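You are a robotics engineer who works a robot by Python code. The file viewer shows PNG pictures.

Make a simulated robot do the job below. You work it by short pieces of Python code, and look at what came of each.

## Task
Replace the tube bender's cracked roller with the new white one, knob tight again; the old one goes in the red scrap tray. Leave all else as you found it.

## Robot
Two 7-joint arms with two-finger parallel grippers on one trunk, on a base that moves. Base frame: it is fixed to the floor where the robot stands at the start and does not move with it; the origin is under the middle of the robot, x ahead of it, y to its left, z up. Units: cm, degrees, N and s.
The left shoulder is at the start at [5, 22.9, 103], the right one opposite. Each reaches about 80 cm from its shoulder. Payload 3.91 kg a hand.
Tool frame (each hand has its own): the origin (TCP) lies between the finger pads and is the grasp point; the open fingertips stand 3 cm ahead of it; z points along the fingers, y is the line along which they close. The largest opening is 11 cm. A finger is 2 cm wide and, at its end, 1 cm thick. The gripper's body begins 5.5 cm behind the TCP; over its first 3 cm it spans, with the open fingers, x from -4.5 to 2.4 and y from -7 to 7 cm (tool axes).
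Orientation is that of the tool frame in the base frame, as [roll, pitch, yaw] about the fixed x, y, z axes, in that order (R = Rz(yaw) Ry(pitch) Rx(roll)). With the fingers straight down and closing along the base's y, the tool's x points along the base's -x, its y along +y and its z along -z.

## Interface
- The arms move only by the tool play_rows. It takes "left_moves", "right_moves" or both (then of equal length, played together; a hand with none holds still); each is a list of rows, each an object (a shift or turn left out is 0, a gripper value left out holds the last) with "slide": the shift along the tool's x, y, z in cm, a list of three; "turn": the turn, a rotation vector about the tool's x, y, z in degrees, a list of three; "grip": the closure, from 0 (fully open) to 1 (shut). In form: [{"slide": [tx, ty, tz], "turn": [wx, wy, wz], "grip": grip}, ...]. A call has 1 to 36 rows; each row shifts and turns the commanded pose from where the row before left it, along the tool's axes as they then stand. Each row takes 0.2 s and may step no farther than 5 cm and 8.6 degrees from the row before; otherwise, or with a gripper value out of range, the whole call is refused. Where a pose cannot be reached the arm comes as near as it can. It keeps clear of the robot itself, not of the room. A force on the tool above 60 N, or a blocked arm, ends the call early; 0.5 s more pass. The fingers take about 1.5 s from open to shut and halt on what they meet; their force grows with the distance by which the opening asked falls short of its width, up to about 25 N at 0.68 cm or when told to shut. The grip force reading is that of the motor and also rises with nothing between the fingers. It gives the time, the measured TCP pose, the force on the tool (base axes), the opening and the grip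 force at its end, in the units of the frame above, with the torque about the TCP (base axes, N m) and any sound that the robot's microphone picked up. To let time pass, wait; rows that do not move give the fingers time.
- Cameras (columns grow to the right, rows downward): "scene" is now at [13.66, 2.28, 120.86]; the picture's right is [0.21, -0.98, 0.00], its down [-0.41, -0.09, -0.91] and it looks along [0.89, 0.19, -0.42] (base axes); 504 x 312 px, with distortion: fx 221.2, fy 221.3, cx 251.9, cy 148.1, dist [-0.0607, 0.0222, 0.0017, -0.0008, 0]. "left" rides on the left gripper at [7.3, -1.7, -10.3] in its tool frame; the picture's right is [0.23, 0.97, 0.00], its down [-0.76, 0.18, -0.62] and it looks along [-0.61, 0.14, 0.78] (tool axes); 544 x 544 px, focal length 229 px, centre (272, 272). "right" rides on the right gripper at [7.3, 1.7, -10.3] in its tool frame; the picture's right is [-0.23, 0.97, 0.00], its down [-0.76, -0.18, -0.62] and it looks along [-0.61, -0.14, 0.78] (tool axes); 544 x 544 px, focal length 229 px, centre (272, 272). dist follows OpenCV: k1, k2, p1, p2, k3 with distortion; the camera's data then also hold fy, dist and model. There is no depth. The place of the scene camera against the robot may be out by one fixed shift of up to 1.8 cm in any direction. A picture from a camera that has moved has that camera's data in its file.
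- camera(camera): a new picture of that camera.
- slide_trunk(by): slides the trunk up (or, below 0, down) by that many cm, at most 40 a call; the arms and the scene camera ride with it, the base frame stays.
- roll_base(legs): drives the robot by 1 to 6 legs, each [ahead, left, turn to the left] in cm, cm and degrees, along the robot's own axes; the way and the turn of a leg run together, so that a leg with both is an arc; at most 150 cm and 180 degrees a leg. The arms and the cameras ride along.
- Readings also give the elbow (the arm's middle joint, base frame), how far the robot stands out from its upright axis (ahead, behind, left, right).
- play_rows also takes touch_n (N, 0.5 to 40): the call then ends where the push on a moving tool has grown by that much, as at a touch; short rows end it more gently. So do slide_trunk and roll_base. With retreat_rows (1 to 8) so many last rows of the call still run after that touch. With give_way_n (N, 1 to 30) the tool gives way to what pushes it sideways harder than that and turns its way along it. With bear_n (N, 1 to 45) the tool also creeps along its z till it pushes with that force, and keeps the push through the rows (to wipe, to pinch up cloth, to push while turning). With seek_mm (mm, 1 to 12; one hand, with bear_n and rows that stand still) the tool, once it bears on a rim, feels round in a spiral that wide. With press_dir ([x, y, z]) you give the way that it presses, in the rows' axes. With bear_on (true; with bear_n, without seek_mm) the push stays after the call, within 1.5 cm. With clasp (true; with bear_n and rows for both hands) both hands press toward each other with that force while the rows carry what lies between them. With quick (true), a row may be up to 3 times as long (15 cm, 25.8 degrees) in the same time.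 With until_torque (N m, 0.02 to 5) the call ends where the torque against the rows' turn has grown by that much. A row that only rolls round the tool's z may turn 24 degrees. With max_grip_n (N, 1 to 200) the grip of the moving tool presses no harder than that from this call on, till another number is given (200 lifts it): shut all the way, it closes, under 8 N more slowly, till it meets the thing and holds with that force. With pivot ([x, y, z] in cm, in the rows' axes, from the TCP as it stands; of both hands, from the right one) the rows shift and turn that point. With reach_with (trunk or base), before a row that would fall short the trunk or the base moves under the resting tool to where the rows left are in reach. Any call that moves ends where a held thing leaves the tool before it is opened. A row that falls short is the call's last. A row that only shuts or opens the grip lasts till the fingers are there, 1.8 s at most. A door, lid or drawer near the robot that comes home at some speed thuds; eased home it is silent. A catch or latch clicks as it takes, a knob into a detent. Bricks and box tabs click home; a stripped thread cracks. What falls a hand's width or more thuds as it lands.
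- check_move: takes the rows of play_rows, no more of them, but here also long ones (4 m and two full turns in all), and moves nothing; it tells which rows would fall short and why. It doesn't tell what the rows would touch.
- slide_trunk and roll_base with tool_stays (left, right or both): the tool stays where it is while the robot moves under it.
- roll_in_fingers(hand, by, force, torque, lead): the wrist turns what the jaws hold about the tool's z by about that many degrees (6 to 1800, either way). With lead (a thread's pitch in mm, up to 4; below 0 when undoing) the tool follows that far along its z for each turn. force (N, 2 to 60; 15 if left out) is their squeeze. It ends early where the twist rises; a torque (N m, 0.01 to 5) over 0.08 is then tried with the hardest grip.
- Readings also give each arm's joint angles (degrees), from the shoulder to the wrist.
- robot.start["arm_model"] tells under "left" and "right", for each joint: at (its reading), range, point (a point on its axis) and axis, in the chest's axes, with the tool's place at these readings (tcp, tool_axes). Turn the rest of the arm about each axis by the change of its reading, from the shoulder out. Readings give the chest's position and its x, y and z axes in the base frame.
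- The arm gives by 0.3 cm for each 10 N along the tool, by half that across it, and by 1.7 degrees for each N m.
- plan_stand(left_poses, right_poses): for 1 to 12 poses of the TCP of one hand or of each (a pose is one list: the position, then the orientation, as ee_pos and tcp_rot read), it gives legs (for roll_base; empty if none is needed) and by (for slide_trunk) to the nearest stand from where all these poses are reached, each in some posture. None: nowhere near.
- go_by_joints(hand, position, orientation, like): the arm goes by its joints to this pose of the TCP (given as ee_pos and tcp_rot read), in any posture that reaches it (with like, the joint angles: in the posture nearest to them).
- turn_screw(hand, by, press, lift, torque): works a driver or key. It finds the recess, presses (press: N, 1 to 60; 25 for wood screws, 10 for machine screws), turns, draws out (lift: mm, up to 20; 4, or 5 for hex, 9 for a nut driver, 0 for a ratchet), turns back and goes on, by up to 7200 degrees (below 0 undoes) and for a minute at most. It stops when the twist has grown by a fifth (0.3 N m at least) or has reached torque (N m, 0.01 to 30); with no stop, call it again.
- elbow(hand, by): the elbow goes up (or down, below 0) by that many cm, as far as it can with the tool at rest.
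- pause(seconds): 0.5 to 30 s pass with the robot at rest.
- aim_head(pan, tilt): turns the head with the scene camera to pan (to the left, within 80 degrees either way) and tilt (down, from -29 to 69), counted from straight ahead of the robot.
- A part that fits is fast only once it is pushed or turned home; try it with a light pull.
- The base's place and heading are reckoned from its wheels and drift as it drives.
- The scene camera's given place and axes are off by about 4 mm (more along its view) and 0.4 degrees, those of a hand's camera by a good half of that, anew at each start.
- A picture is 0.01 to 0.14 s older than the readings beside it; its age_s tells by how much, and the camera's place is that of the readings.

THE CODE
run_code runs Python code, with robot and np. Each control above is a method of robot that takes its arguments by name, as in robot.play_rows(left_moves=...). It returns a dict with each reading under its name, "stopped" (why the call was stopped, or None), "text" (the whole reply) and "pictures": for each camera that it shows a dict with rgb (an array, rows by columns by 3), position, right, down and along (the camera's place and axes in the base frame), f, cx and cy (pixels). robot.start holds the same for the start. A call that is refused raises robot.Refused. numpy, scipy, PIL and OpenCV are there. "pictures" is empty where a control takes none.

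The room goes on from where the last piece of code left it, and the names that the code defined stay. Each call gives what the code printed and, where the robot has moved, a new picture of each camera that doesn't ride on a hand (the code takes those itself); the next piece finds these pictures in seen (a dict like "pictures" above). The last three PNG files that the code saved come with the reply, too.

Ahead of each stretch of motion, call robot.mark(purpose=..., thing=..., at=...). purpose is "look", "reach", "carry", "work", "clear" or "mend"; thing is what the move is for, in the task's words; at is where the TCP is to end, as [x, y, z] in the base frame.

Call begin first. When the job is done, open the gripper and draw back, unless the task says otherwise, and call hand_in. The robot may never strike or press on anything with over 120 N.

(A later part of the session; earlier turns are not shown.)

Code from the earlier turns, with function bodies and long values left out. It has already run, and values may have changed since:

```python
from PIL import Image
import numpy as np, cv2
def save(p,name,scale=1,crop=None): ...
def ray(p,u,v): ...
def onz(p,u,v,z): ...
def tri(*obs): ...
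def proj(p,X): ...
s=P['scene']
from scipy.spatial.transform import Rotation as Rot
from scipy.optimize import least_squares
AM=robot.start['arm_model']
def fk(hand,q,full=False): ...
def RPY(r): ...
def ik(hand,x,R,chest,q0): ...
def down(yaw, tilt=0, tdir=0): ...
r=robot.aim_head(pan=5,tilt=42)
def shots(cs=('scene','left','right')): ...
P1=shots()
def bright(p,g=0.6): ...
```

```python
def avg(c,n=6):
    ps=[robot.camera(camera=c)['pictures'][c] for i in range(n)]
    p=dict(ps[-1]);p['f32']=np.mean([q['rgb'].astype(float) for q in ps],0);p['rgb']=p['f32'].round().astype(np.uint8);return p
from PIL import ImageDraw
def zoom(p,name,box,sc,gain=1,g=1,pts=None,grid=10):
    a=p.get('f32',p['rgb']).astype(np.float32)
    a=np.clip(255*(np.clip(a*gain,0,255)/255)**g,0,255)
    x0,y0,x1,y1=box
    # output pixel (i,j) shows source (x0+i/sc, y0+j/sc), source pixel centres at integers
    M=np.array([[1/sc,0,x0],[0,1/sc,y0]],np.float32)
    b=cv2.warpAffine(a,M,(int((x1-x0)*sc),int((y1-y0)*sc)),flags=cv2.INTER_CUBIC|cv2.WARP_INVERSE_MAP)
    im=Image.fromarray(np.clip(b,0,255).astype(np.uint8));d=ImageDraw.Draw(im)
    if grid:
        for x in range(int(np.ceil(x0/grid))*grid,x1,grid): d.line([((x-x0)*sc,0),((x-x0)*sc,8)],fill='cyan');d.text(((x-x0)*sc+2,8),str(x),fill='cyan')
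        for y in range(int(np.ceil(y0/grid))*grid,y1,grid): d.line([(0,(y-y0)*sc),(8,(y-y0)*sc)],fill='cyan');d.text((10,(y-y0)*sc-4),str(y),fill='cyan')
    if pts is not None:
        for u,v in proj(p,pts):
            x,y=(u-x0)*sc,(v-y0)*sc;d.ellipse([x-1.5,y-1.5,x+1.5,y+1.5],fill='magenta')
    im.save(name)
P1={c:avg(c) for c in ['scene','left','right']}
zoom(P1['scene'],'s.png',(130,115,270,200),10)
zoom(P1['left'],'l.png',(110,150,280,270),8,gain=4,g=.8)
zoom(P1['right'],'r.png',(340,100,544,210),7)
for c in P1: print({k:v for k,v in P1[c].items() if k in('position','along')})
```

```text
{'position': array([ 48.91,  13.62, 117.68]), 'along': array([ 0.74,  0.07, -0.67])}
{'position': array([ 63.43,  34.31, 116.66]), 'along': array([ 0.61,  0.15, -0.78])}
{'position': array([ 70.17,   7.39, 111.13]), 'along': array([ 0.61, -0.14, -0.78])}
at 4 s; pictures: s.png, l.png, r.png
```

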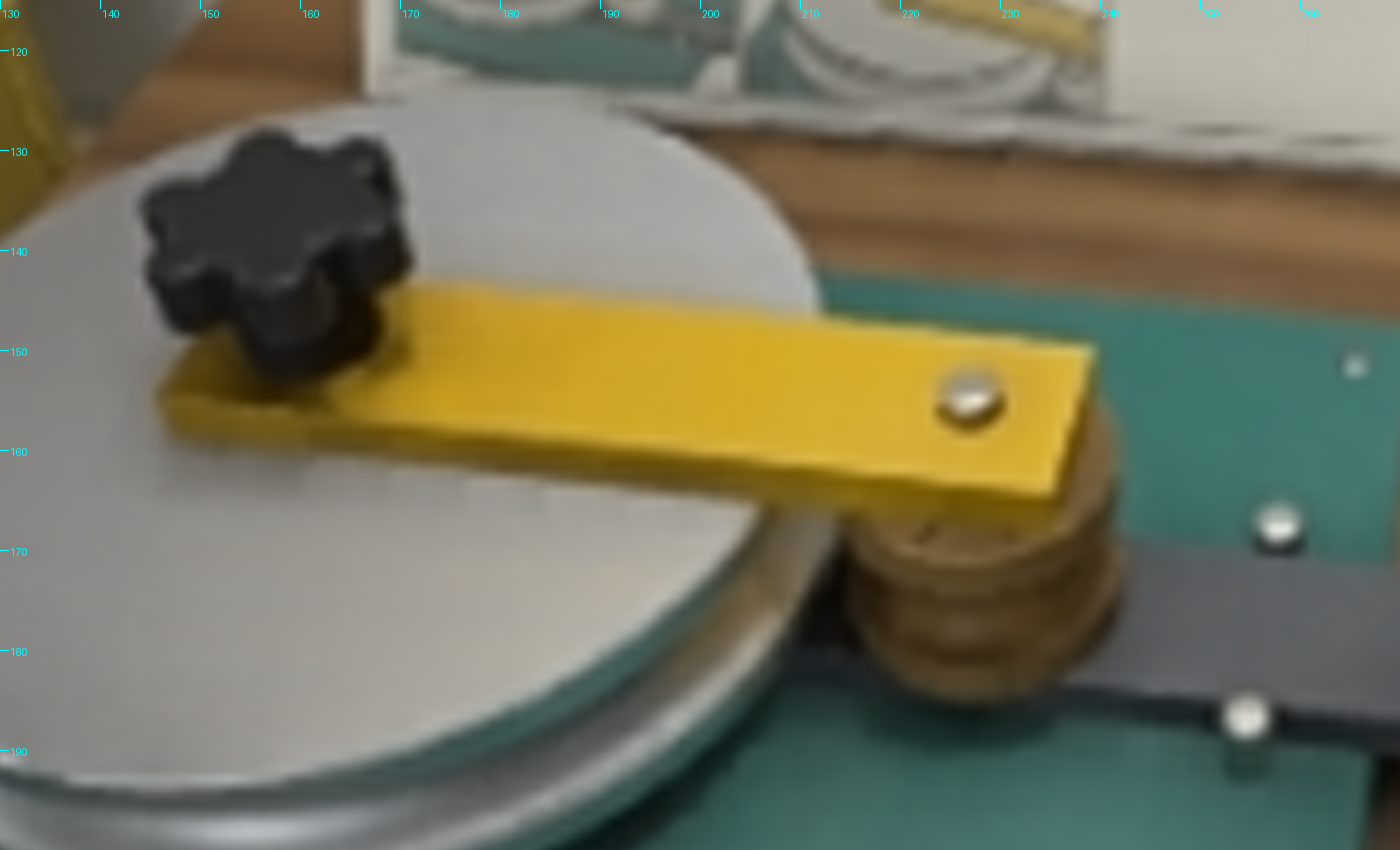

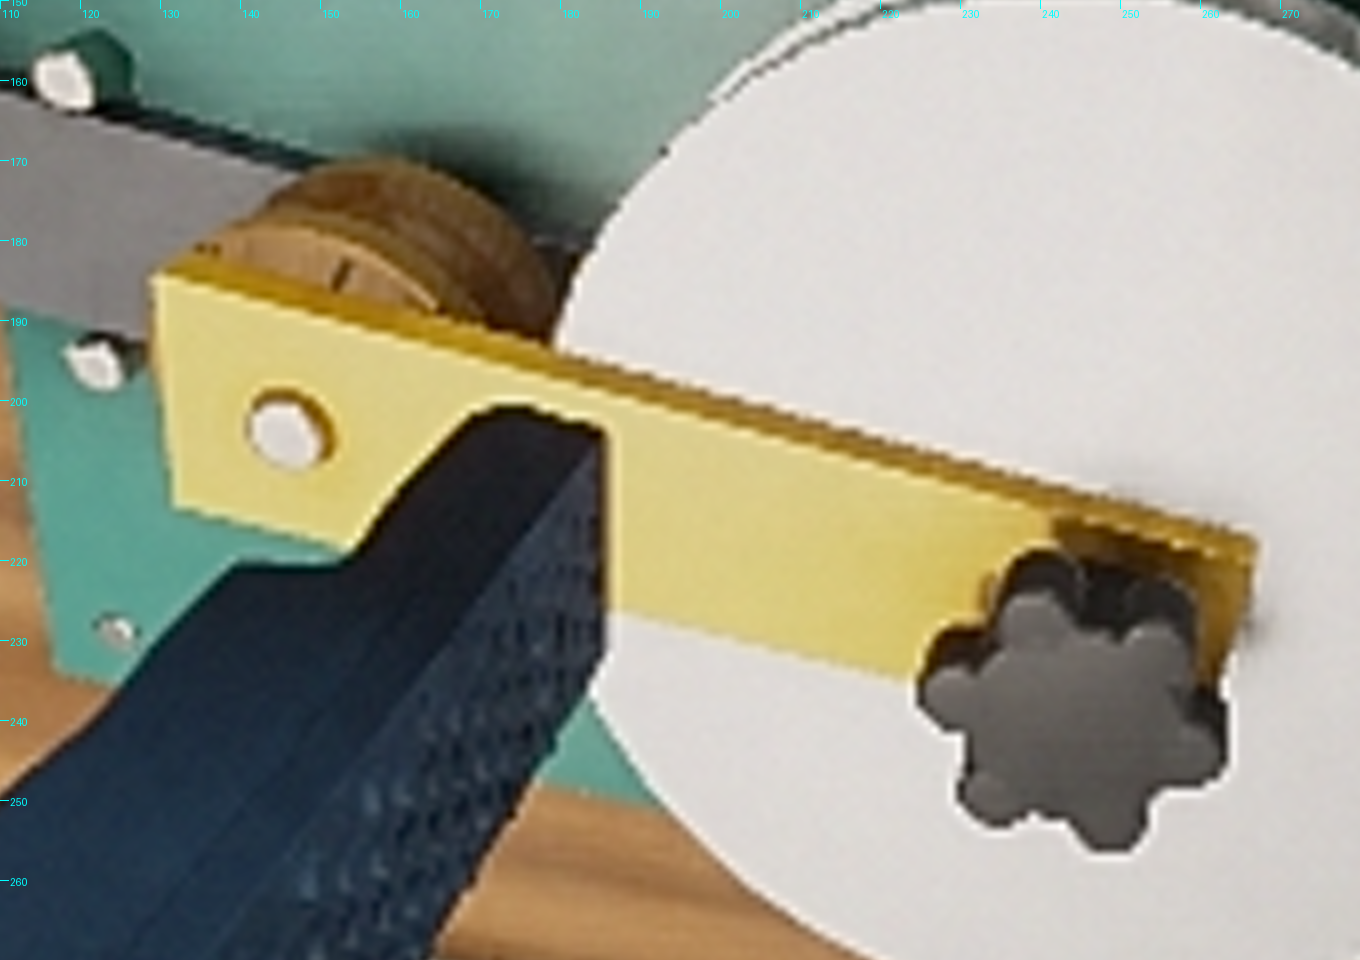

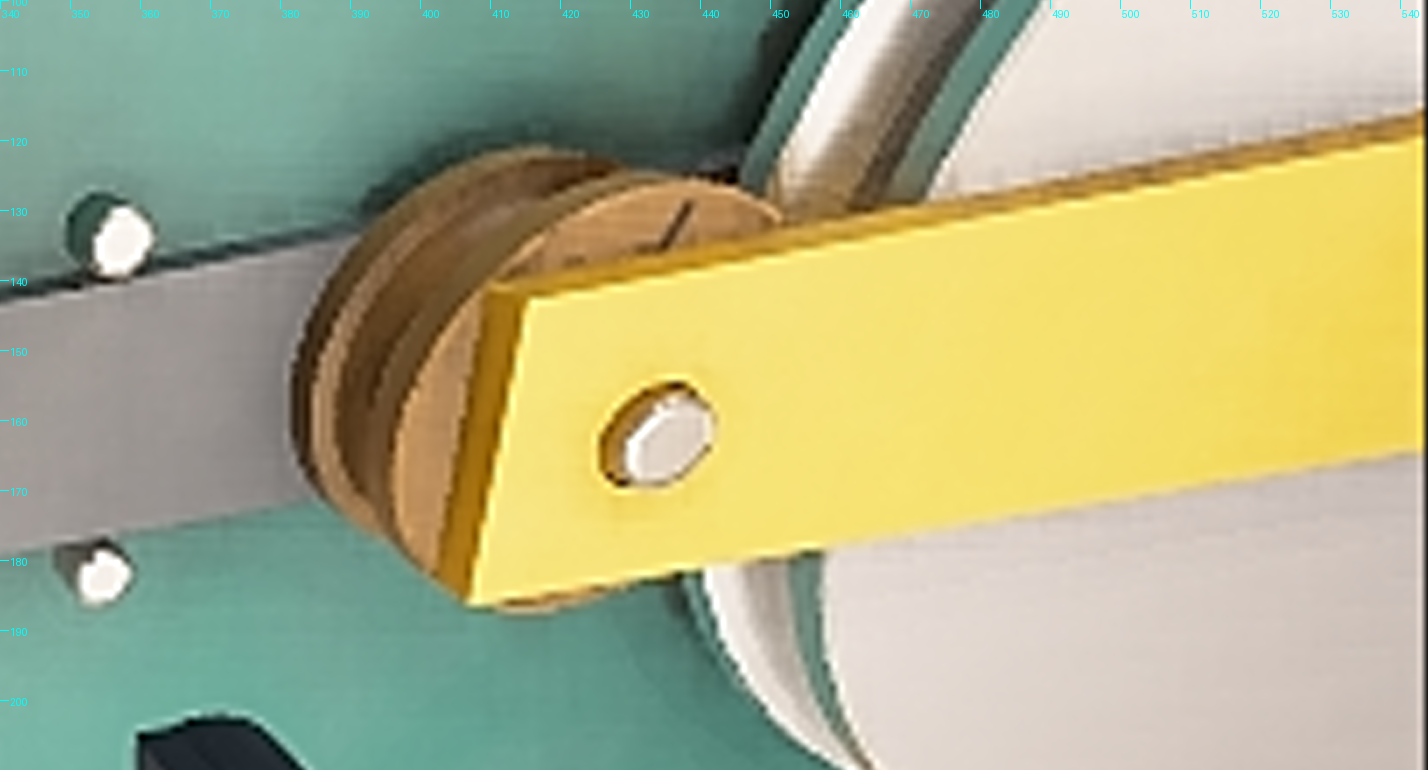

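```python
s,l,r=P1['scene'],P1['left'],P1['right']
S=lambda x,y:(s,130+x/10,115+y/10)
L=lambda x,y:(l,110+x/8,150+y/8)
Rr=lambda x,y:(r,340+x/7,100+y/7)
F={'pin':(S(968,392),L(285,435),Rr(667,438)),
'linkFR':(S(1056,496),L(153,275),Rr(527,299)),
'linkBR':(S(1095,347),L(175,505),Rr(470,604)),
'peg1':(S(1246,716),L(63,80),Rr(123,241)),
'peg2':(S(1278,524),L(96,365),Rr(104,577)),
'bolt':((s,760/3-.33,712/3-.33),(l,211/2-.25,141/2-.25),(r,696/2-.25,26/2-.25)),
'bolt2':(S(1355,366),L(115,630),(r,685/2-.25,456/2-.25))}
for k,o in F.items():
    X,e=tri(*o[1:]);print(k,X,e,'scene resid',proj(s,X)[0]-np.array(o[0][1:]), tri(*o))
print('linkFL',tri(S(158,397),L(1255,560)))
print('knob',tri(S(270,207),L(1072,722)))
print('white',tri((s,1397/3-.33,618/3-.33),(r,75/2-.25,391/2-.25)))
```

```text
pin [78.67 21.12 88.04] [0.09, 0.09] scene resid [0.48 3.01] (array([78.67, 21.14, 88.39]), [0.32, 0.27, 0.17])
linkFR [76.63 19.22 87.68] [0.08, 0.08] scene resid [0.02 2.35] (array([76.65, 19.22, 87.94]), [0.23, 0.22, 0.1])
linkBR [80.56 19.03 87.69] [0.08, 0.08] scene resid [-0.04  2.81] (array([80.55, 19.03, 88.03]), [0.31, 0.27, 0.13])
peg1 [75.81 15.57 82.64] [0.1, 0.1] scene resid [0.02 2.2 ] (array([75.83, 15.6 , 82.95]), [0.22, 0.24, 0.09])
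peg2 [80.94 15.3  82.61] [0.08, 0.08] scene resid [0.11 2.37] (array([80.91, 15.33, 82.98]), [0.27, 0.25, 0.12])
bolt [66.4  15.07 81.24] [0.12, 0.12] scene resid [-0.14  1.18] (array([66.44, 15.07, 81.37]), [0.09, 0.17, 0.09])
bolt2 [87.72 13.93 81.13] [0.04, 0.04] scene resid [0.01 1.89] (array([87.65, 13.96, 81.47]), [0.25, 0.2, 0.12])
linkFL (array([76.88, 36.67, 88.8 ]), [0.24, 0.24])
knob (array([78.67, 34.21, 92.11]), [0.28, 0.28])
white (array([ 73.58, -21.97,  84.61]), [0.38, 0.38])
at 4 s; pictures: none, as the robot has not moved
```

```python
Xs=np.array([tri(*o[1:])[0] for o in F.values()]);us=np.array([o[0][1:] for o in F.values()])
def corr(p,x):
    q=dict(p);R=Rot.from_rotvec(np.radians(x[3:6])).as_matrix()
    q['position']=np.array(p['position'])+x[:3]
    for k in('right','down','along'):q[k]=R@np.array(p[k])
    return q
o=least_squares(lambda x:np.r_[(proj(corr(s,x),Xs)-us).ravel()/0.3,x[:3]/1.0,x[3:]/0.3],np.zeros(6))
SC=o.x;print(SC,o.fun[:14]*.3)
s2=corr(s,SC)
S2=lambda x,y:(s2,130+x/10,115+y/10)
print('linkFL',tri(S2(158,397),L(1255,560)))
print('knob',tri(S2(270,207),L(1072,722)))
print('white',tri((s2,1397/3-.33,618/3-.33),(r,75/2-.25,391/2-.25)))
def ortho(p,name,c,z,half,ppc=80,gain=1,g=1,circ=(),marks=()):
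    # top view of plane z about c; picture up = +x, left = +y
    n=int(2*half*ppc);j,i=np.meshgrid(np.arange(n),np.arange(n))
    X=np.stack([c[0]+half-i/ppc,c[1]+half-j/ppc,np.full(i.shape,float(z))],-1).reshape(-1,3)
    Y=X-np.array(p['position']);zc=Y@p['along'];x=Y@p['right']/zc;y=Y@p['down']/zc
    if 'dist' in p:
        k1,k2,p1,p2,k3=p['dist'];r2=x*x+y*y;f=1+k1*r2+k2*r2*r2
        x,y=x*f+2*p1*x*y+p2*(r2+2*x*x),y*f+p1*(r2+2*y*y)+2*p2*x*y
    u=(x*p['f']+p['cx']).reshape(n,n).astype(np.float32);v=(y*p.get('fy',p['f'])+p['cy']).reshape(n,n).astype(np.float32)
    a=p.get('f32',p['rgb']).astype(np.float32);a=255*(np.clip(a*gain,0,255)/255)**g
    im=Image.fromarray(np.clip(cv2.remap(a,u,v,cv2.INTER_CUBIC),0,255).astype(np.uint8));d=ImageDraw.Draw(im)
    px=lambda x,y:((c[1]+half-y)*ppc,(c[0]+half-x)*ppc)
    for k in range(int(np.ceil(c[0]-half)),int(np.floor(c[0]+half))+1): yy=px(k,0)[1];d.line([(0,yy),(10,yy)],fill='cyan');d.text((12,yy-5),str(k),fill='cyan')
    for k in range(int(np.ceil(c[1]-half)),int(np.floor(c[1]+half))+1): xx=px(0,k)[0];d.line([(xx,0),(xx,10)],fill='cyan');d.text((xx-5,12),str(k),fill='cyan')
    for (x,y,rr) in circ:
        a,b=px(x,y);d.ellipse([a-rr*ppc,b-rr*ppc,a+rr*ppc,b+rr*ppc],outline='magenta');d.line([a-5,b,a+5,b],fill='magenta');d.line([a,b-5,a,b+5],fill='magenta')
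    if name: im.save(name)
    return im
def side(name,*ims):
    W=sum(i.width for i in ims);H=max(i.height for i in ims);o=Image.new('RGB',(W,H));x=0
    for i in ims:o.paste(i,(x,0));x+=i.width
    o.save(name)
K=tri(S2(270,207),L(1072,722))[0]
side('k.png',ortho(l,None,K,K[2],4,gain=4,g=.7,circ=[(K[0],K[1],2.4)]),ortho(s2,None,K,K[2],4,g=.6,circ=[(K[0],K[1],2.4)]))
side('m.png',ortho(l,None,(79,30),87.0,16,ppc=22,gain=4,g=1),ortho(s2,None,(79,30),87.0,16,ppc=22))
```

```text
[ 0.18  0.18 -0.93 -0.2  -0.05 -0.09] [ 0.11  0.26 -0.19 -0.28 -0.2   0.1   0.08  0.16  0.19  0.18 -0.05 -0.14
  0.12 -0.27]
linkFL (array([77.35, 36.81, 87.66]), [0.16, 0.16])
knob (array([79.16, 34.29, 91.07]), [0.13, 0.13])
white (array([ 73.6 , -21.96,  84.21]), [0.08, 0.08])
at 4 s; pictures: k.png, m.png
```

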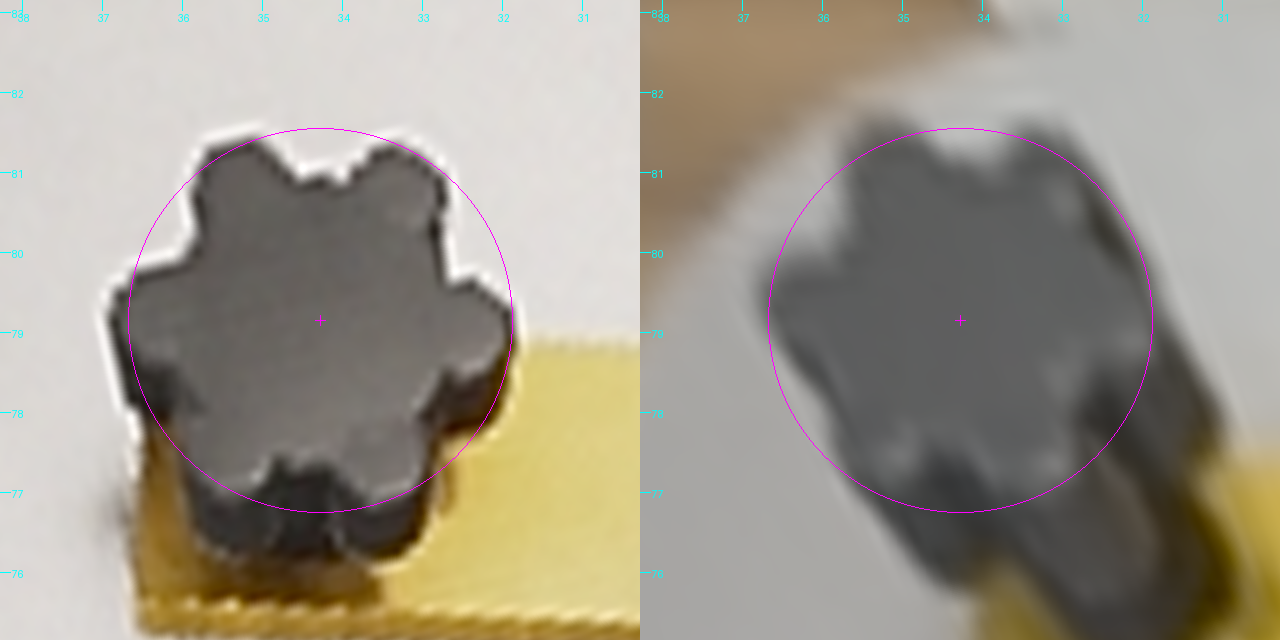

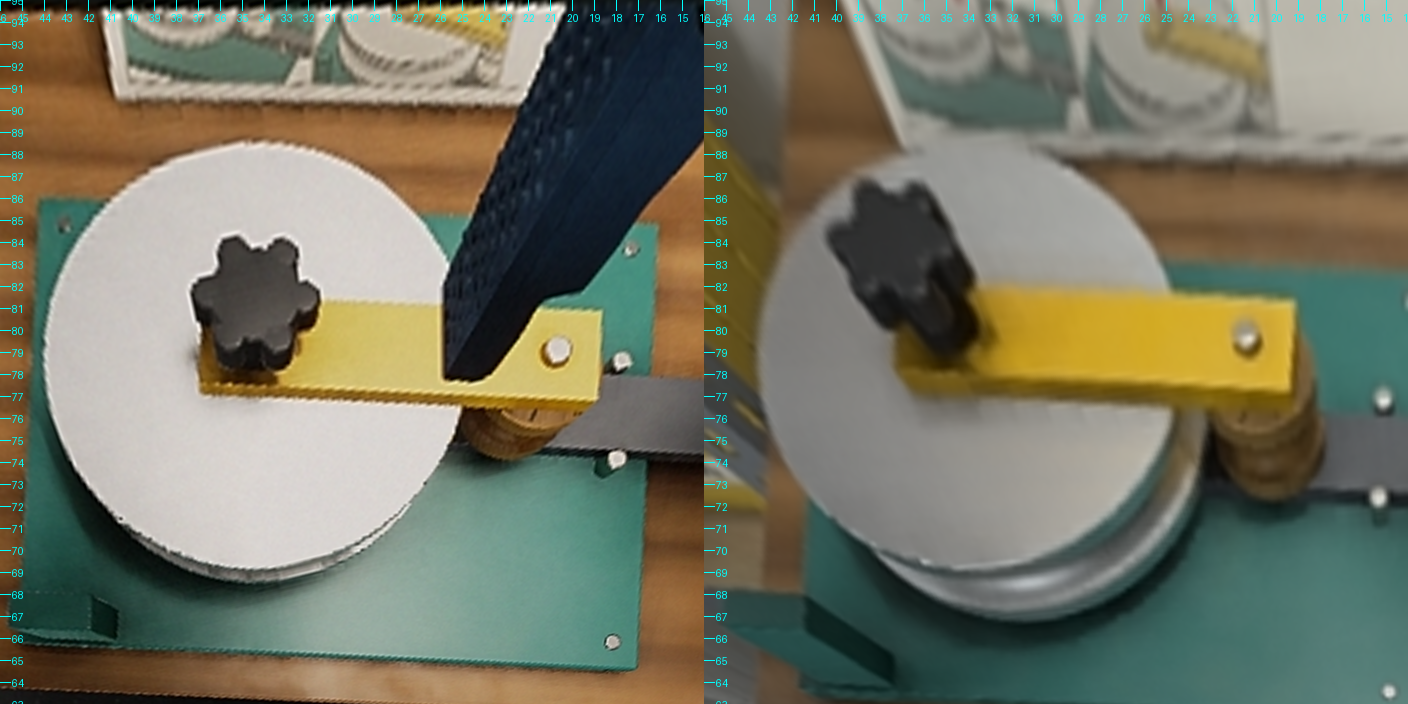

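```python
from scipy.spatial.transform import Slerp
from scipy.interpolate import CubicSpline, PchipInterpolator
ST={}
def upd(r):
    for k in r:
        if k not in('pictures',): ST[k]=r[k]
    return r
upd(robot.camera(camera='scene'))
print([k for k in ST])
def pose(h): return np.array(ST[h+'_ee_pos'],float),RPY(ST[h+'_tcp_rot'])
def path(h,wps,R1=None,grip=None,v=3.5,w=7.5,n=None,rspan=(0,1),gspan=(0,1),start=None,rnd=0.35):
    """smooth path from the present pose through wps (corners rounded); returns list of (pos,R,grip)"""
    p0,R0=start if start is not None else pose(h)
    pts=np.array([p0]+[np.array(x,float) for x in wps])
    dense=[pts[0]]
    for i in range(1,len(pts)-1):
        a,b,c=pts[i-1],pts[i],pts[i+1];d=min(np.linalg.norm(b-a),np.linalg.norm(c-b))*rnd
        A=b+(a-b)/np.linalg.norm(a-b)*d;C=b+(c-b)/np.linalg.norm(c-b)*d
        for t in np.linspace(0,1,12): dense.append((1-t)**2*A+2*t*(1-t)*b+t*t*C)
    dense.append(pts[-1]);dense=np.array(dense)
    sl=np.r_[0,np.cumsum(np.linalg.norm(np.diff(dense,axis=0),axis=1)+1e-9)];Lg=sl[-1]
    R1=R0 if R1 is None else R1
    rv=Rot.from_matrix(R0.T@R1).as_rotvec();ang=np.degrees(np.linalg.norm(rv))
    def ease(t,a=0.25):
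        vm=1/(1-a)
        return np.where(t<a,vm*t*t/(2*a),np.where(t>1-a,1-vm*(1-t)**2/(2*a),vm*(t-a/2)))
    if n is None: n=int(max(2,np.ceil(Lg/v*1.34),np.ceil(ang/w*1.34/(rspan[1]-rspan[0]))))
    g0=1-ST[h+'_width']/11
    out=[]
    for t in np.arange(1,n+1)/n:
        e=float(ease(t));p=np.array([np.interp(e*Lg,sl,dense[:,k]) for k in range(3)])
        er=float(ease(np.clip((t-rspan[0])/(rspan[1]-rspan[0]),0,1)))
        g=None
        if grip is not None and t>gspan[0]: g=float(np.clip(g0+(grip-g0)*np.clip((t-gspan[0])/(gspan[1]-gspan[0]),0,1),0,1))
        out.append((p,R0@Rot.from_rotvec(rv*er).as_matrix(),g))
    return out
def rows(h,pl,start=None):
    p,R=start if start is not None else pose(h);o=[]
    for q,Q,g in pl:
        d={'slide':(R.T@(q-p)).tolist(),'turn':np.degrees(Rot.from_matrix(R.T@Q).as_rotvec()).tolist()}
        if g is not None:d['grip']=g
        o.append(d);p,R=q,Q
    return o
def rep(r,hs=('left','right')):
    upd(r)
    print('t',r['clock'],'stopped',r['stopped'])
    for h in hs: print(h,r[h+'_ee_pos'],r[h+'_tcp_rot'],'F',r[h+'_ft_force'],'M',r[h+'_moment'],'w',r[h+'_width'],r[h+'_gripper_force'],'q',r[h+'_joint angles'],'el',r[h+'_elbow'])
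    ex=[x for x in r['text'].split('\n') if not x.startswith(('left_','right_','clock','trunk','robot x','stands','chest','head'))]
    if ex: print(ex)
    return r
def play(h,pl,**kw): return rep(robot.play_rows(**{h+'_moves':rows(h,pl)},**kw),(h,))
def check(h,pl): print(robot.check_move(**{h+'_moves':rows(h,pl)})['text'])
rep(robot.check_move(left_moves=[{'slide':[0,0,0]}])) if False else None
```

```text
['stopped', 'text', 'taken']
at 4 s; pictures: none, as the robot has not moved
```

```python
rep(robot.pause(seconds=0.5))
KN=np.array([79.17,34.33,91.07])
pl=path('left',[[79.17,34.33,100],[79.17,34.33,96.0]],down(-32),grip=0.36,rspan=(0,.9))
check('left',pl)
robot.mark(purpose='reach',thing='knob',at=[79.2,34.3,91.5])
play('left',pl)
l2=avg('left')
zoom(l2,'l.png',(150,120,400,320),5,gain=4,g=.8)
side('k.png',ortho(l2,None,KN,KN[2],4,gain=4,g=.7,circ=[(KN[0],KN[1],2.45)]),ortho(l,None,KN,KN[2],4,gain=4,g=.7,circ=[(KN[0],KN[1],2.45)]))
```

```text
t 4.4 stopped None
left [70.72, 36.16, 106.33] [179.9, 0.0, -179.6] F [0.6, -0.3, -0.4] M [-0.01, -0.01, 0.01] w 10.99 0.0 q [-15.2, 135.8, 41.8, 112.7, 137.3, -88.0, 45.3] el [48.46, 56.14, 124.85]
right [77.29, 5.54, 100.83] [179.9, -0.1, -179.7] F [0.1, 0.5, 1.1] M [0.0, -0.02, 0.01] w 10.99 0.0 q [96.0, 23.2, -65.8, 98.8, -79.7, 115.2, -100.9] el [70.52, -20.86, 106.96]
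every row is in reach
t 6.2 stopped None
left [79.15, 34.28, 96.02] [180.0, 0.2, 148.0] F [-0.1, -0.1, -0.6] M [-0.01, -0.01, 0.04] w 7.02 0.1 q [-41.2, 138.7, 48.9, 106.1, 122.6, -77.5, 15.7] el [57.89, 55.08, 120.13]
["left joints allow a turn about the tool's z of: [190.0, -160.0]"]
at 6 s; pictures: scene, l.png, k.png
```

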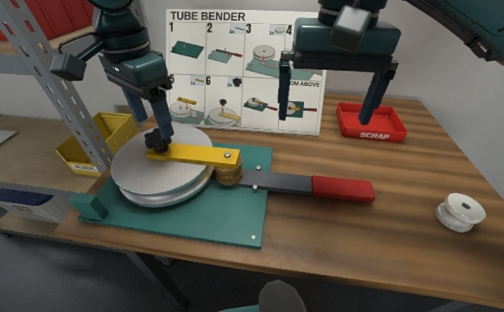

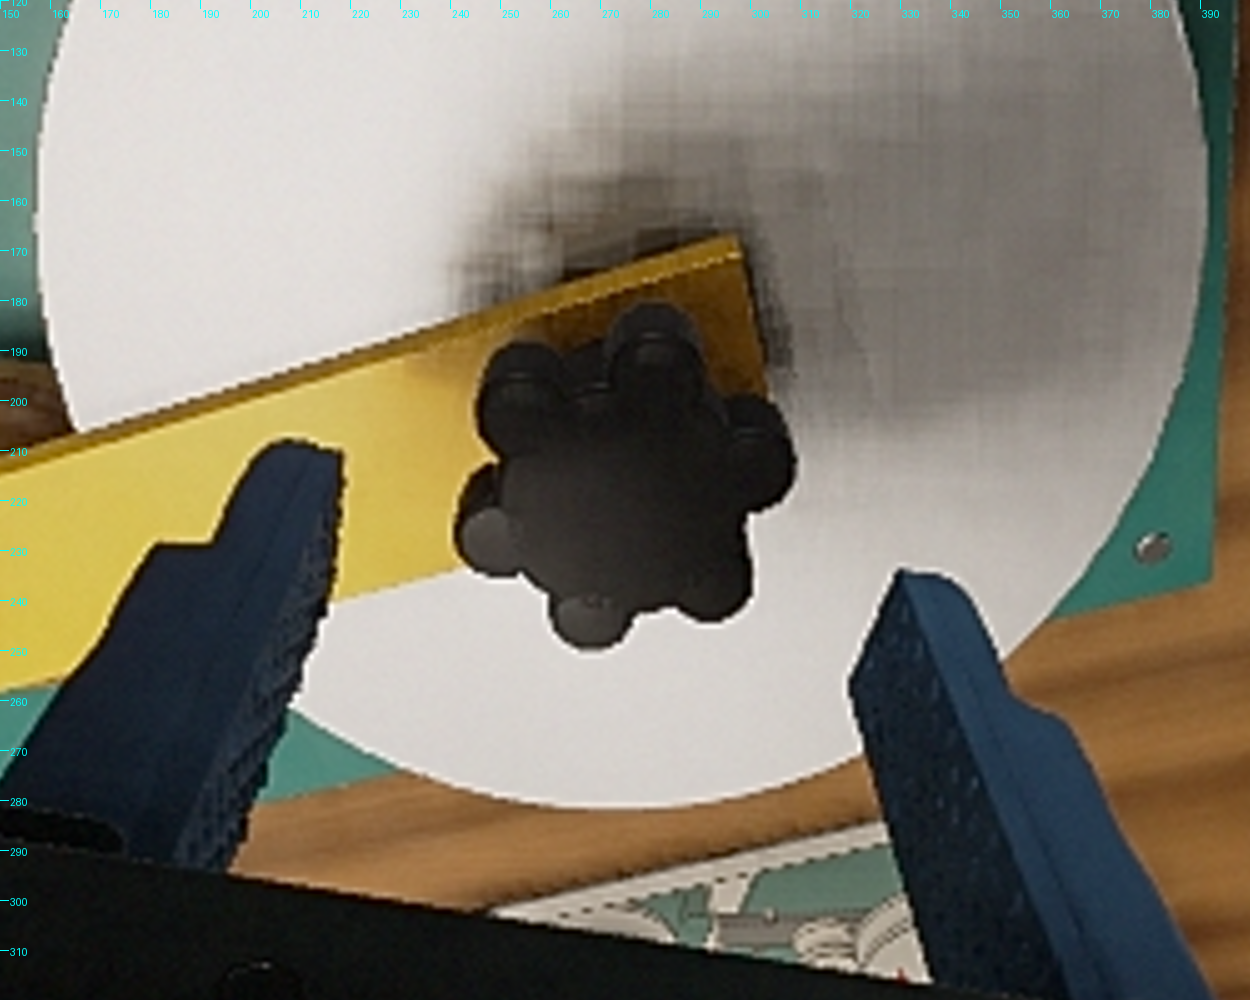

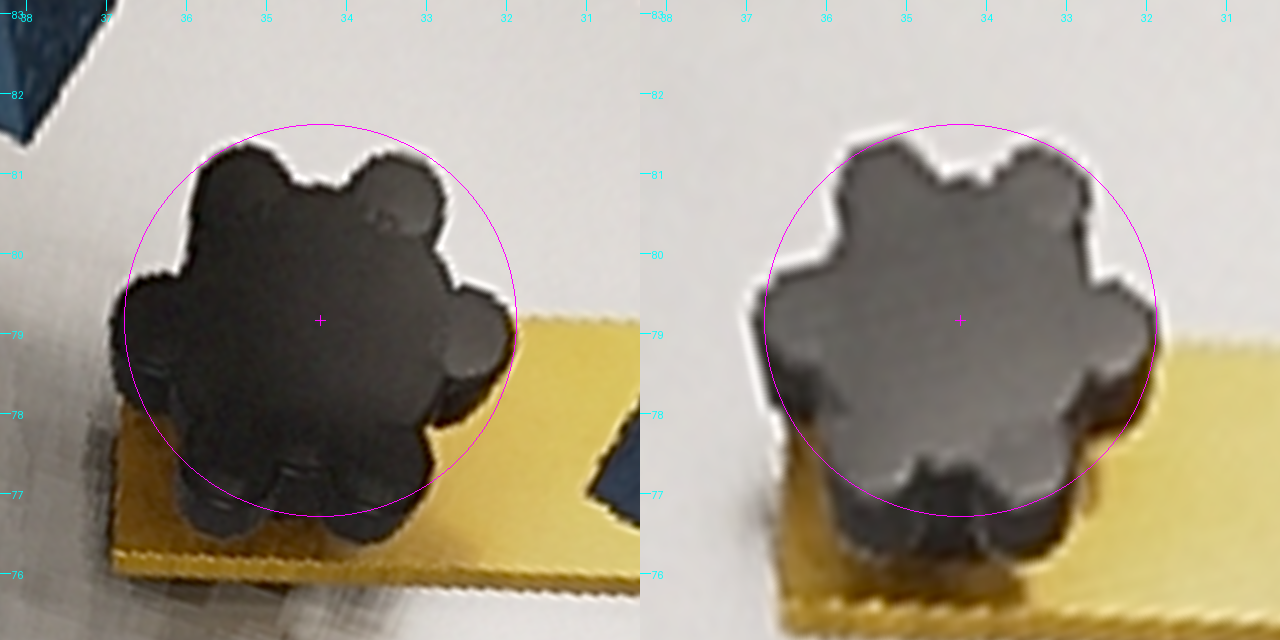

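```python
def tips(h,w=None,zs=(3,)):
    p,R=pose(h);w=ST[h+'_width'] if w is None else w
    return np.array([p+R@np.array([sx,sy*w/2,z]) for z in zs for sy in(-1,1) for sx in(1,-1)])
print(proj(l2,tips('left')))
zoom(l2,'l.png',(180,195,370,280),7,gain=5,g=.7,pts=tips('left',zs=(3,2,1,0)))
r1=P1['right']
print(proj(r1,tips('right')))
zoom(r1,'r.png',(160,190,410,290),5.6,gain=1.5,g=.7,pts=tips('right',zs=(3,2,1,0)))
```

```text
[[220.52 211.33]
 [217.79 239.21]
 [328.81 234.43]
 [318.1  258.86]]
[[183.82 236.66]
 [196.7  260.57]
 [354.02 199.94]
 [354.26 229.35]]
at 6 s; pictures: l.png, r.png
```

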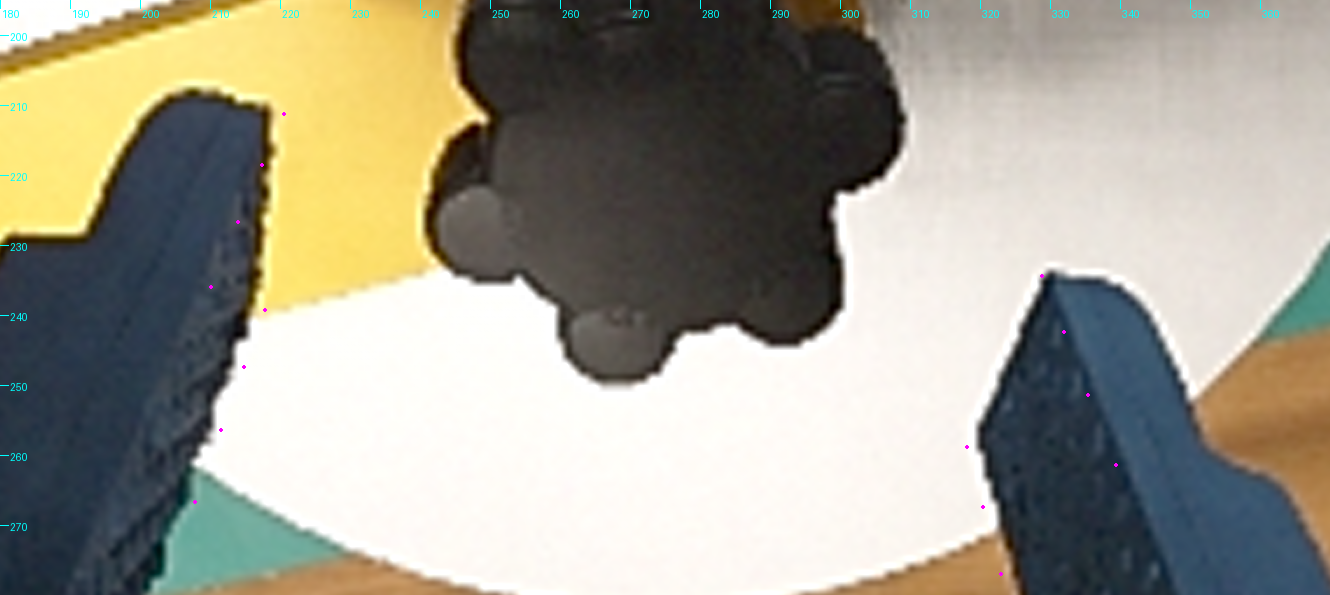

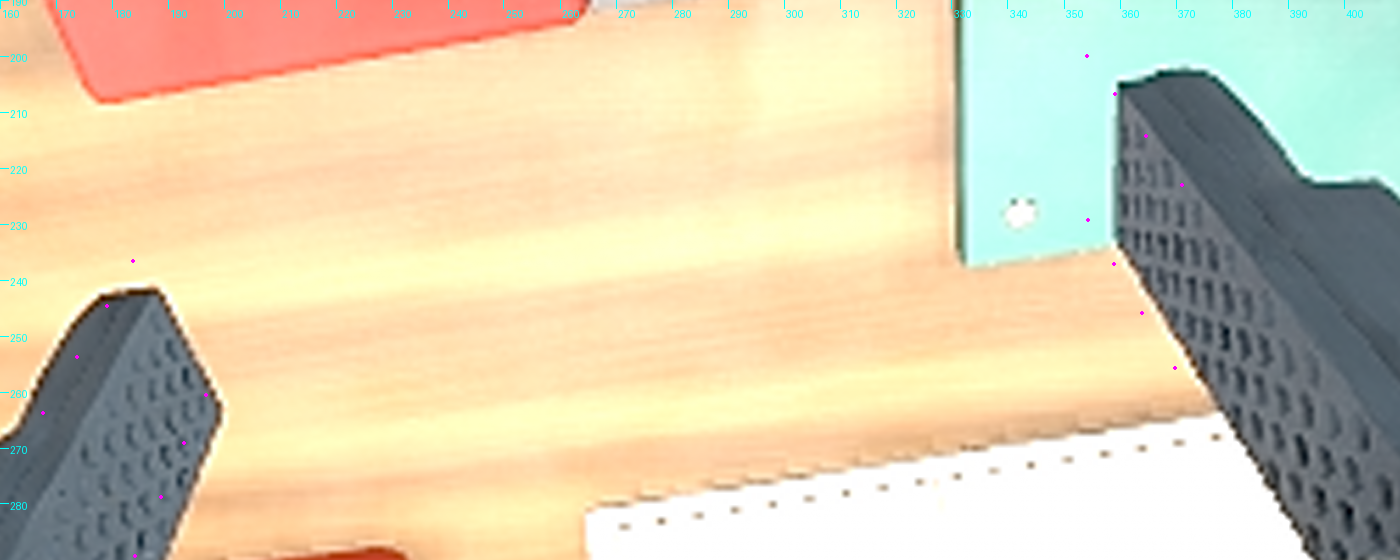

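```python
def tiles(name,items,h=14,sc=11,cols=4):
    ims=[]
    for lab,p,X,gain in items:
        u,v=np.round(proj(p,X)[0]).astype(int)
        zoom(p,'/tmp/t.png',(u-h,v-h,u+h,v+h),sc,gain=gain,g=.85,pts=[X],grid=5)
        im=Image.open('/tmp/t.png').copy();ImageDraw.Draw(im).text((40,im.height-14),lab+' %.1f %.1f'%tuple(proj(p,X)[0]),fill='red');ims.append(im)
    w=ims[0].width+4;o=Image.new('RGB',(w*cols,w*((len(ims)+cols-1)//cols)))
    for i,im in enumerate(ims):o.paste(im,((i%cols)*w,(i//cols)*w))
    o.save(name)
PT={k:tri(*o[1:])[0] for k,o in F.items()}
PT['linkFL']=np.array([77.35,36.81,87.66])
PT['bolt3']=onz(l2,380.5,229.4,81.15)
tiles('t.png',[(k,l2,PT[k],3.5) for k in ['pin','linkFR','linkBR','peg1','peg2','bolt','linkFL','bolt3']]+[('bolt3 l1',l,PT['bolt3'],3.5),('linkFL l1',l,PT['linkFL'],3.5),('bolt l1',l,PT['bolt'],3.5),('bolt r1',r1,PT['bolt'],1)])
zoom(l2,'l.png',(0,0,544,320),2.5,gain=3.5,g=.8,grid=20)
```

```text
at 6 s; pictures: t.png, t.png, l.png
```

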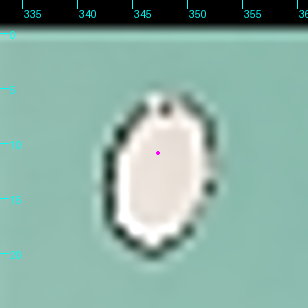

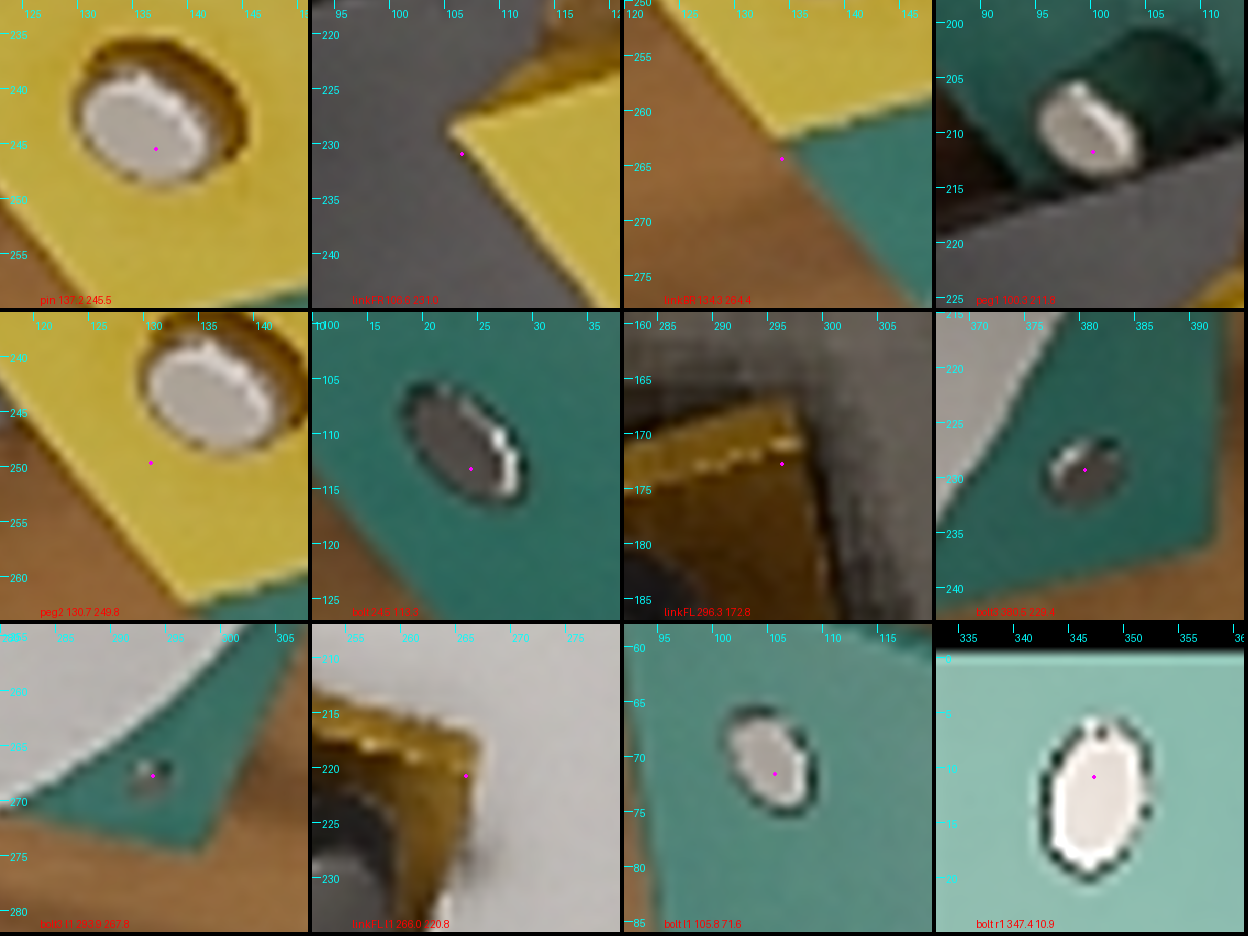

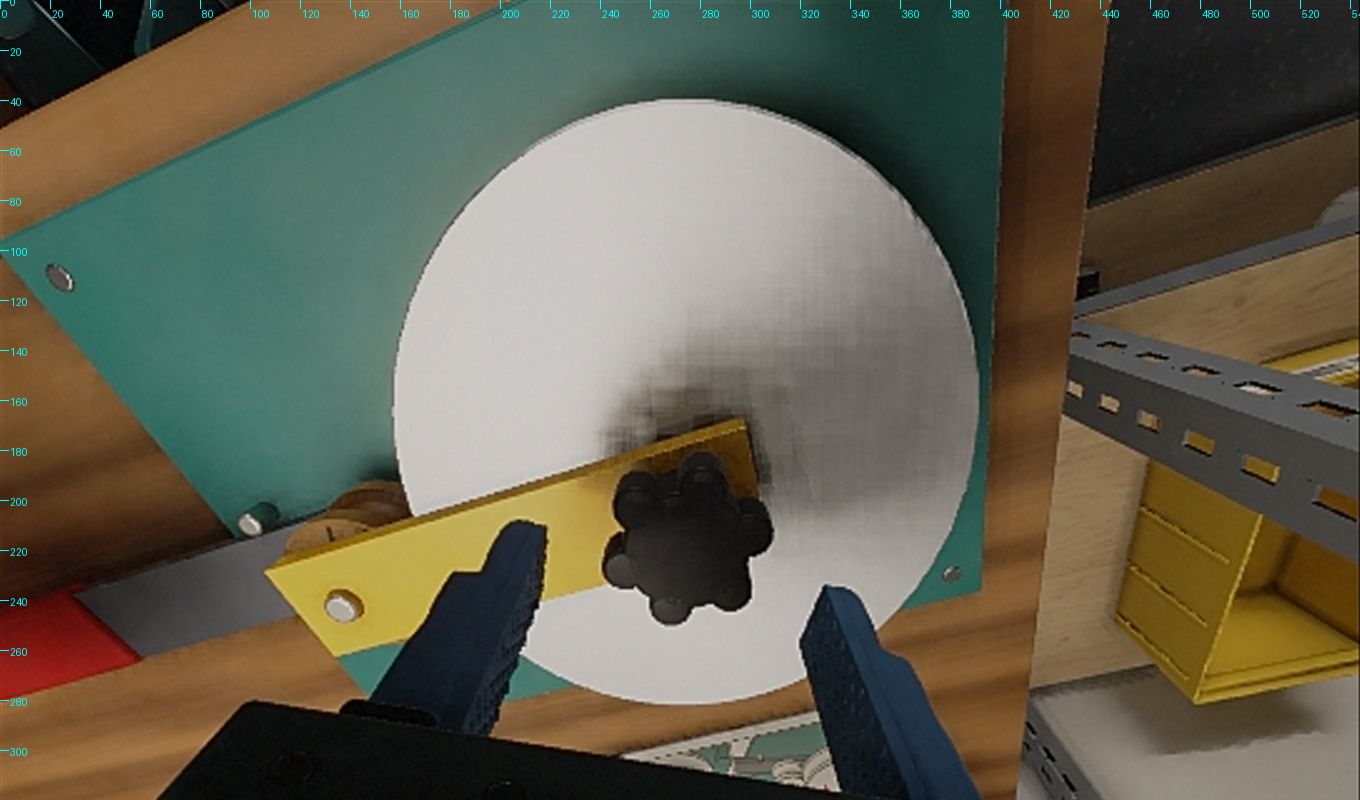

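```python
def cc(p,x):
    """camera corrected by x (shift, rotation in the camera's own axes)"""
    C=np.array([p['right'],p['down'],p['along']],float).T
    U,_,Vt=np.linalg.svd(C);C=U@Vt
    q=dict(p);q['position']=np.array(p['position'])+C@x[:3];C2=C@Rot.from_rotvec(np.radians(x[3:6])).as_matrix()
    q['right'],q['down'],q['along']=C2.T;return q
V={'s1':('scene',s),'l1':('left',l),'r1':('right',r1),'l2':('left',l2)}
OBS=[]
for k,o in F.items():
    for vn,ob in zip(['s1','l1','r1'],o): OBS.append((vn,k,ob[1],ob[2]))
OBS+=[('l2','pin',135.9,243.9),('l2','linkFR',105,228.8),('l2','linkBR',133.7,262.8),('l2','peg1',99.7,210),('l2','bolt',23.3,111.3),('l2','linkFL',298,170.9),('l2','bolt3',380.2,229.7),
 ('l1','bolt3',293.8,268),('l1','linkFL',266.9,220),('s1','linkFL',145.8,154.7),('s1','knob',157,135.7),('l1','knob',244,240.2),('s1','white',1397/3-.33,618/3-.33),('r1','white',37.25,195.25)]
u,v=proj(l2,[79.08,34.42,91.07])[0];OBS.append(('l2','knob',u,v))
PT['knob']=KN;PT['white']=np.array([73.6,-21.96,84.2])
FIX=[]
tl=tips('left');tr=tips('right')
for X,uv,wt in zip(tl,[(218.6,210.3),(216.5,238),(329.8,233.8),(319.6,256.5)],[1,2,1,1.5]): FIX.append(('l2',X,uv,wt))
for X,uv,wt in zip(tr,[(188.2,241.5),(199.5,263),(359.3,204.5),(359.3,233.5)],[1,1.5,1,1.5]): FIX.append(('r1',X,uv,wt))
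def bundle(verbose=True):
    global CAL,VC
    names=sorted({o[1] for o in OBS});vn=list(V)
    def unpack(x):
        cal={'scene':x[:6],'left':x[6:12],'right':x[12:18]}
        vs={}
        for i,k in enumerate(vn):
            c,p=V[k];q=cc(p,cal[c]);vs[k]=cc(q,x[18+6*i:24+6*i])
        pts=dict(zip(names,x[18+6*len(vn):].reshape(-1,3)))
        return cal,vs,pts
    def f(x):
        cal,vs,pts=unpack(x)
        e=[(proj(vs[a],pts[k])[0]-[u,v])/0.4 for a,k,u,v in OBS]
        e+=[(proj(cc(V[a][1],cal[V[a][0]]),X)[0]-uv)/wt for a,X,uv,wt in FIX]
        e+=[x[:3]/1.0,x[3:6]/.3,x[6:9]/.2,x[9:12]/.25,x[12:15]/.2,x[15:18]/.25,(x[18:18+6*len(vn)].reshape(-1,6)/[.03,.03,.03,.06,.06,.06]).ravel()]
        return np.concatenate(e)
    x0=np.r_[np.zeros(18+6*len(vn)),np.concatenate([PT[k] for k in names])]
    o=least_squares(f,x0,loss='soft_l1',f_scale=2);CAL,VC,pts=unpack(o.x);PT.update(pts)
    if verbose:
        for k in CAL:print(k,CAL[k])
        for k in names:print(k,PT[k])
        e=o.fun[:2*len(OBS)].reshape(-1,2)*.4;print('rms',np.sqrt((e**2).mean()),[(OBS[i][:2],e[i].round(1)) for i in range(len(OBS)) if abs(e[i]).max()>.8])
        print('fix',o.fun[2*len(OBS):2*len(OBS)+2*len(FIX)])
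bundle()
```

```text
scene [ 0.02  0.9   0.67  0.02  0.06 -0.06]
left [ 0.02  0.03  0.24  0.09 -0.1   0.36]
right [-0.27 -0.25 -0.    0.    0.    0.01]
bolt [66.23 14.98 80.75]
bolt2 [87.69 13.81 80.68]
bolt3 [89.97 45.15 79.78]
knob [79.33 34.36 90.62]
linkBR [80.51 18.96 87.32]
linkFL [77.52 36.96 87.11]
linkFR [76.52 19.14 87.32]
peg1 [75.72 15.49 82.18]
peg2 [80.88 15.2  82.19]
pin [78.59 21.06 87.72]
white [ 73.36 -22.12  83.99]
rms 0.15371541707861527 []
fix [ 0.73  0.25  0.17  0.49 -0.25 -0.42 -0.53  1.22 -0.26 -0.95  0.68  0.78
 -0.7  -0.25 -0.56 -0.13]
at 6 s; pictures: none, as the robot has not moved
```

```python
LEVEL=[('bolt','bolt2'),('bolt','bolt3'),('linkFR','linkBR'),('linkFR','linkFL'),('peg1','peg2')]
def bundle(verbose=True):
    global CAL,VC
    names=sorted({o[1] for o in OBS});vn=list(V)
    def unpack(x):
        cal={'scene':x[:6],'left':x[6:12],'right':x[12:18]}
        vs={}
        for i,k in enumerate(vn):
            c,p=V[k];q=cc(p,cal[c]);vs[k]=cc(q,x[18+6*i:24+6*i])
        pts=dict(zip(names,x[18+6*len(vn):].reshape(-1,3)))
        return cal,vs,pts
    def f(x):
        cal,vs,pts=unpack(x)
        e=[(proj(vs[a],pts[k])[0]-[u,v])/0.35 for a,k,u,v in OBS]
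        e+=[(proj(cc(V[a][1],cal[V[a][0]]),X)[0]-uv)/wt for a,X,uv,wt in FIX]
        e+=[np.array([(pts[a][2]-pts[b][2])/0.03 for a,b in LEVEL])]
        e+=[x[:3]/1.0,x[3:6]/.3,x[6:9]/.2,x[9:12]/.25,x[12:15]/.2,x[15:18]/.25,(x[18:18+6*len(vn)].reshape(-1,6)/[.03,.03,.03,.06,.06,.06]).ravel()]
        return np.concatenate(e)
    x0=np.r_[np.zeros(18+6*len(vn)),np.concatenate([PT[k] for k in names])]
    o=least_squares(f,x0);CAL,VC,pts=unpack(o.x);PT.update(pts)
    if verbose:
        for k in CAL:print(k,CAL[k])
        for k in names:print(k,PT[k])
        e=o.fun[:2*len(OBS)].reshape(-1,2)*.35;print('rms',np.sqrt((e**2).mean()),[(OBS[i][:2],e[i].round(1)) for i in range(len(OBS)) if abs(e[i]).max()>.8])
        print('fix',o.fun[2*len(OBS):2*len(OBS)+2*len(FIX)])
bundle()
K=PT['knob']
side('k.png',*[ortho(VC[k],None,K,K[2],3.2,ppc=70,gain=g,g=.6,circ=[(K[0],K[1],2.5)]) for k,g in[('l2',5),('l1',4),('s1',1)]])
# former disc: fit centre and height from its rim in the left views
def rimpts(p,c,z,R,angs,span=0.8,pol=None):
    a=p['f32'].astype(np.float32).mean(2);out=[]
    for t in np.radians(angs):
        rr=np.linspace(R-span,R+span,81);X=np.stack([c[0]+rr*np.cos(t),c[1]+rr*np.sin(t),np.full(81,z)],1)
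        uv=proj(p,X).astype(np.float32);val=cv2.remap(a,uv[None,:,0],uv[None,:,1],cv2.INTER_CUBIC)[0]
        gd=np.convolve(np.gradient(val),np.ones(5)/5,'same');gd=-gd if pol==-1 else (gd if pol==1 else abs(gd))
        i=np.argmax(gd[3:-3])+3;out.append(uv[i])
    return np.array(out)
rim={'l2':rimpts(VC['l2'],K,86.5,9.9,np.r_[np.arange(-30,20,5),np.arange(70,250,5)],pol=-1),'l1':rimpts(VC['l1'],K,86.5,9.9,np.arange(-40,130,5),pol=-1)}
def fitc(rim,x0):
    f=lambda x:np.concatenate([[np.linalg.norm(onz(VC[k],u,v,x[2])[:2]-x[:2])-x[3] for u,v in uv] for k,uv in rim.items()])
    o=least_squares(f,x0,loss='soft_l1',f_scale=.03);return o.x,np.median(abs(o.fun))
print(fitc(rim,[K[0],K[1],86.5,9.9]))
```

```text
scene [ 0.07  0.9   0.56  0.05 -0.    0.04]
left [ 0.01  0.02  0.23  0.06 -0.08  0.4 ]
right [-0.27 -0.26 -0.   -0.01  0.02 -0.01]
bolt [66.23 14.99 80.71]
bolt2 [87.68 13.82 80.71]
bolt3 [89.35 44.87 80.71]
knob [79.29 34.37 90.71]
linkBR [80.51 18.97 87.31]
linkFL [77.46 36.96 87.3 ]
linkFR [76.52 19.15 87.31]
peg1 [75.72 15.5  82.18]
peg2 [80.89 15.21 82.18]
pin [78.59 21.06 87.73]
white [ 73.41 -22.3   83.82]
rms 0.15514947850068417 []
fix [ 0.79  0.28  0.2   0.5  -0.23 -0.48 -0.51  1.17 -0.33 -1.01  0.63  0.74
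 -0.75 -0.25 -0.6  -0.13]
(array([79.4 , 34.38, 85.88,  9.98]), np.float64(0.021176542924219888))
at 6 s; pictures: k.png
```

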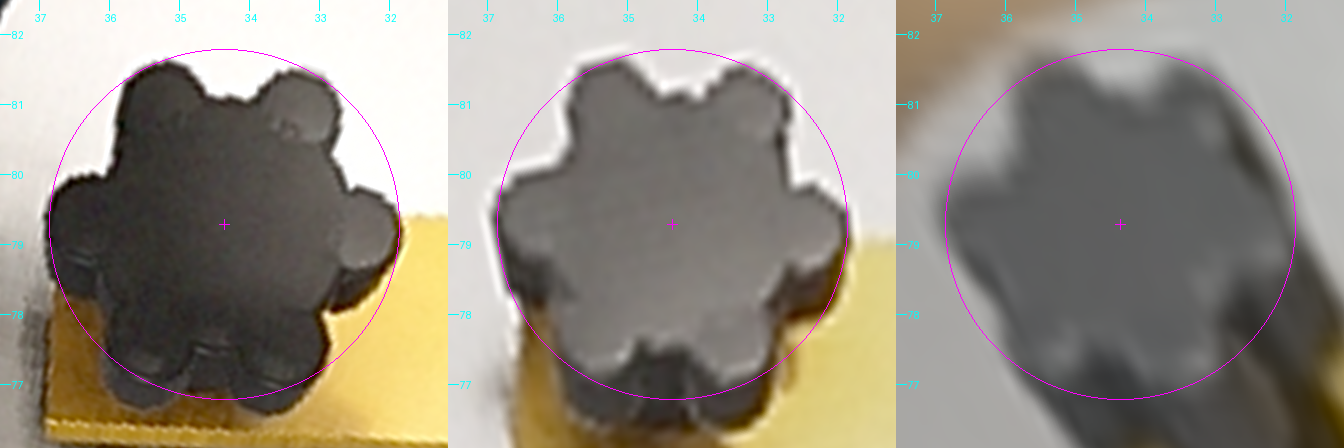

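```python
KN=np.array([79.33,34.38,90.7])
robot.mark(purpose='reach',thing='knob',at=[79.33,34.38,91.2])
pl=path('left',[[79.33,34.38,91.2]],down(-32.5),grip=0.45,n=4)
rw=rows('left',pl)+[{'grip':1.0},{},{}]
r=rep(robot.play_rows(left_moves=rw),('left',))
l3=avg('left',3);zoom(l3,'l.png',(170,170,380,320),6,gain=4,g=.7)
```

```text
t 8.4 stopped None
left [79.29, 34.28, 91.15] [-179.9, 0.2, 147.4] F [0.4, 0.3, -0.9] M [0.0, -0.02, -0.03] w 4.6 25.2 q [-45.4, 138.8, 46.1, 108.6, 118.3, -71.1, 17.0] el [59.6, 55.04, 118.95]
["left joints allow a turn about the tool's z of: [190.0, -160.0]"]
at 8 s; pictures: scene, l.png
```

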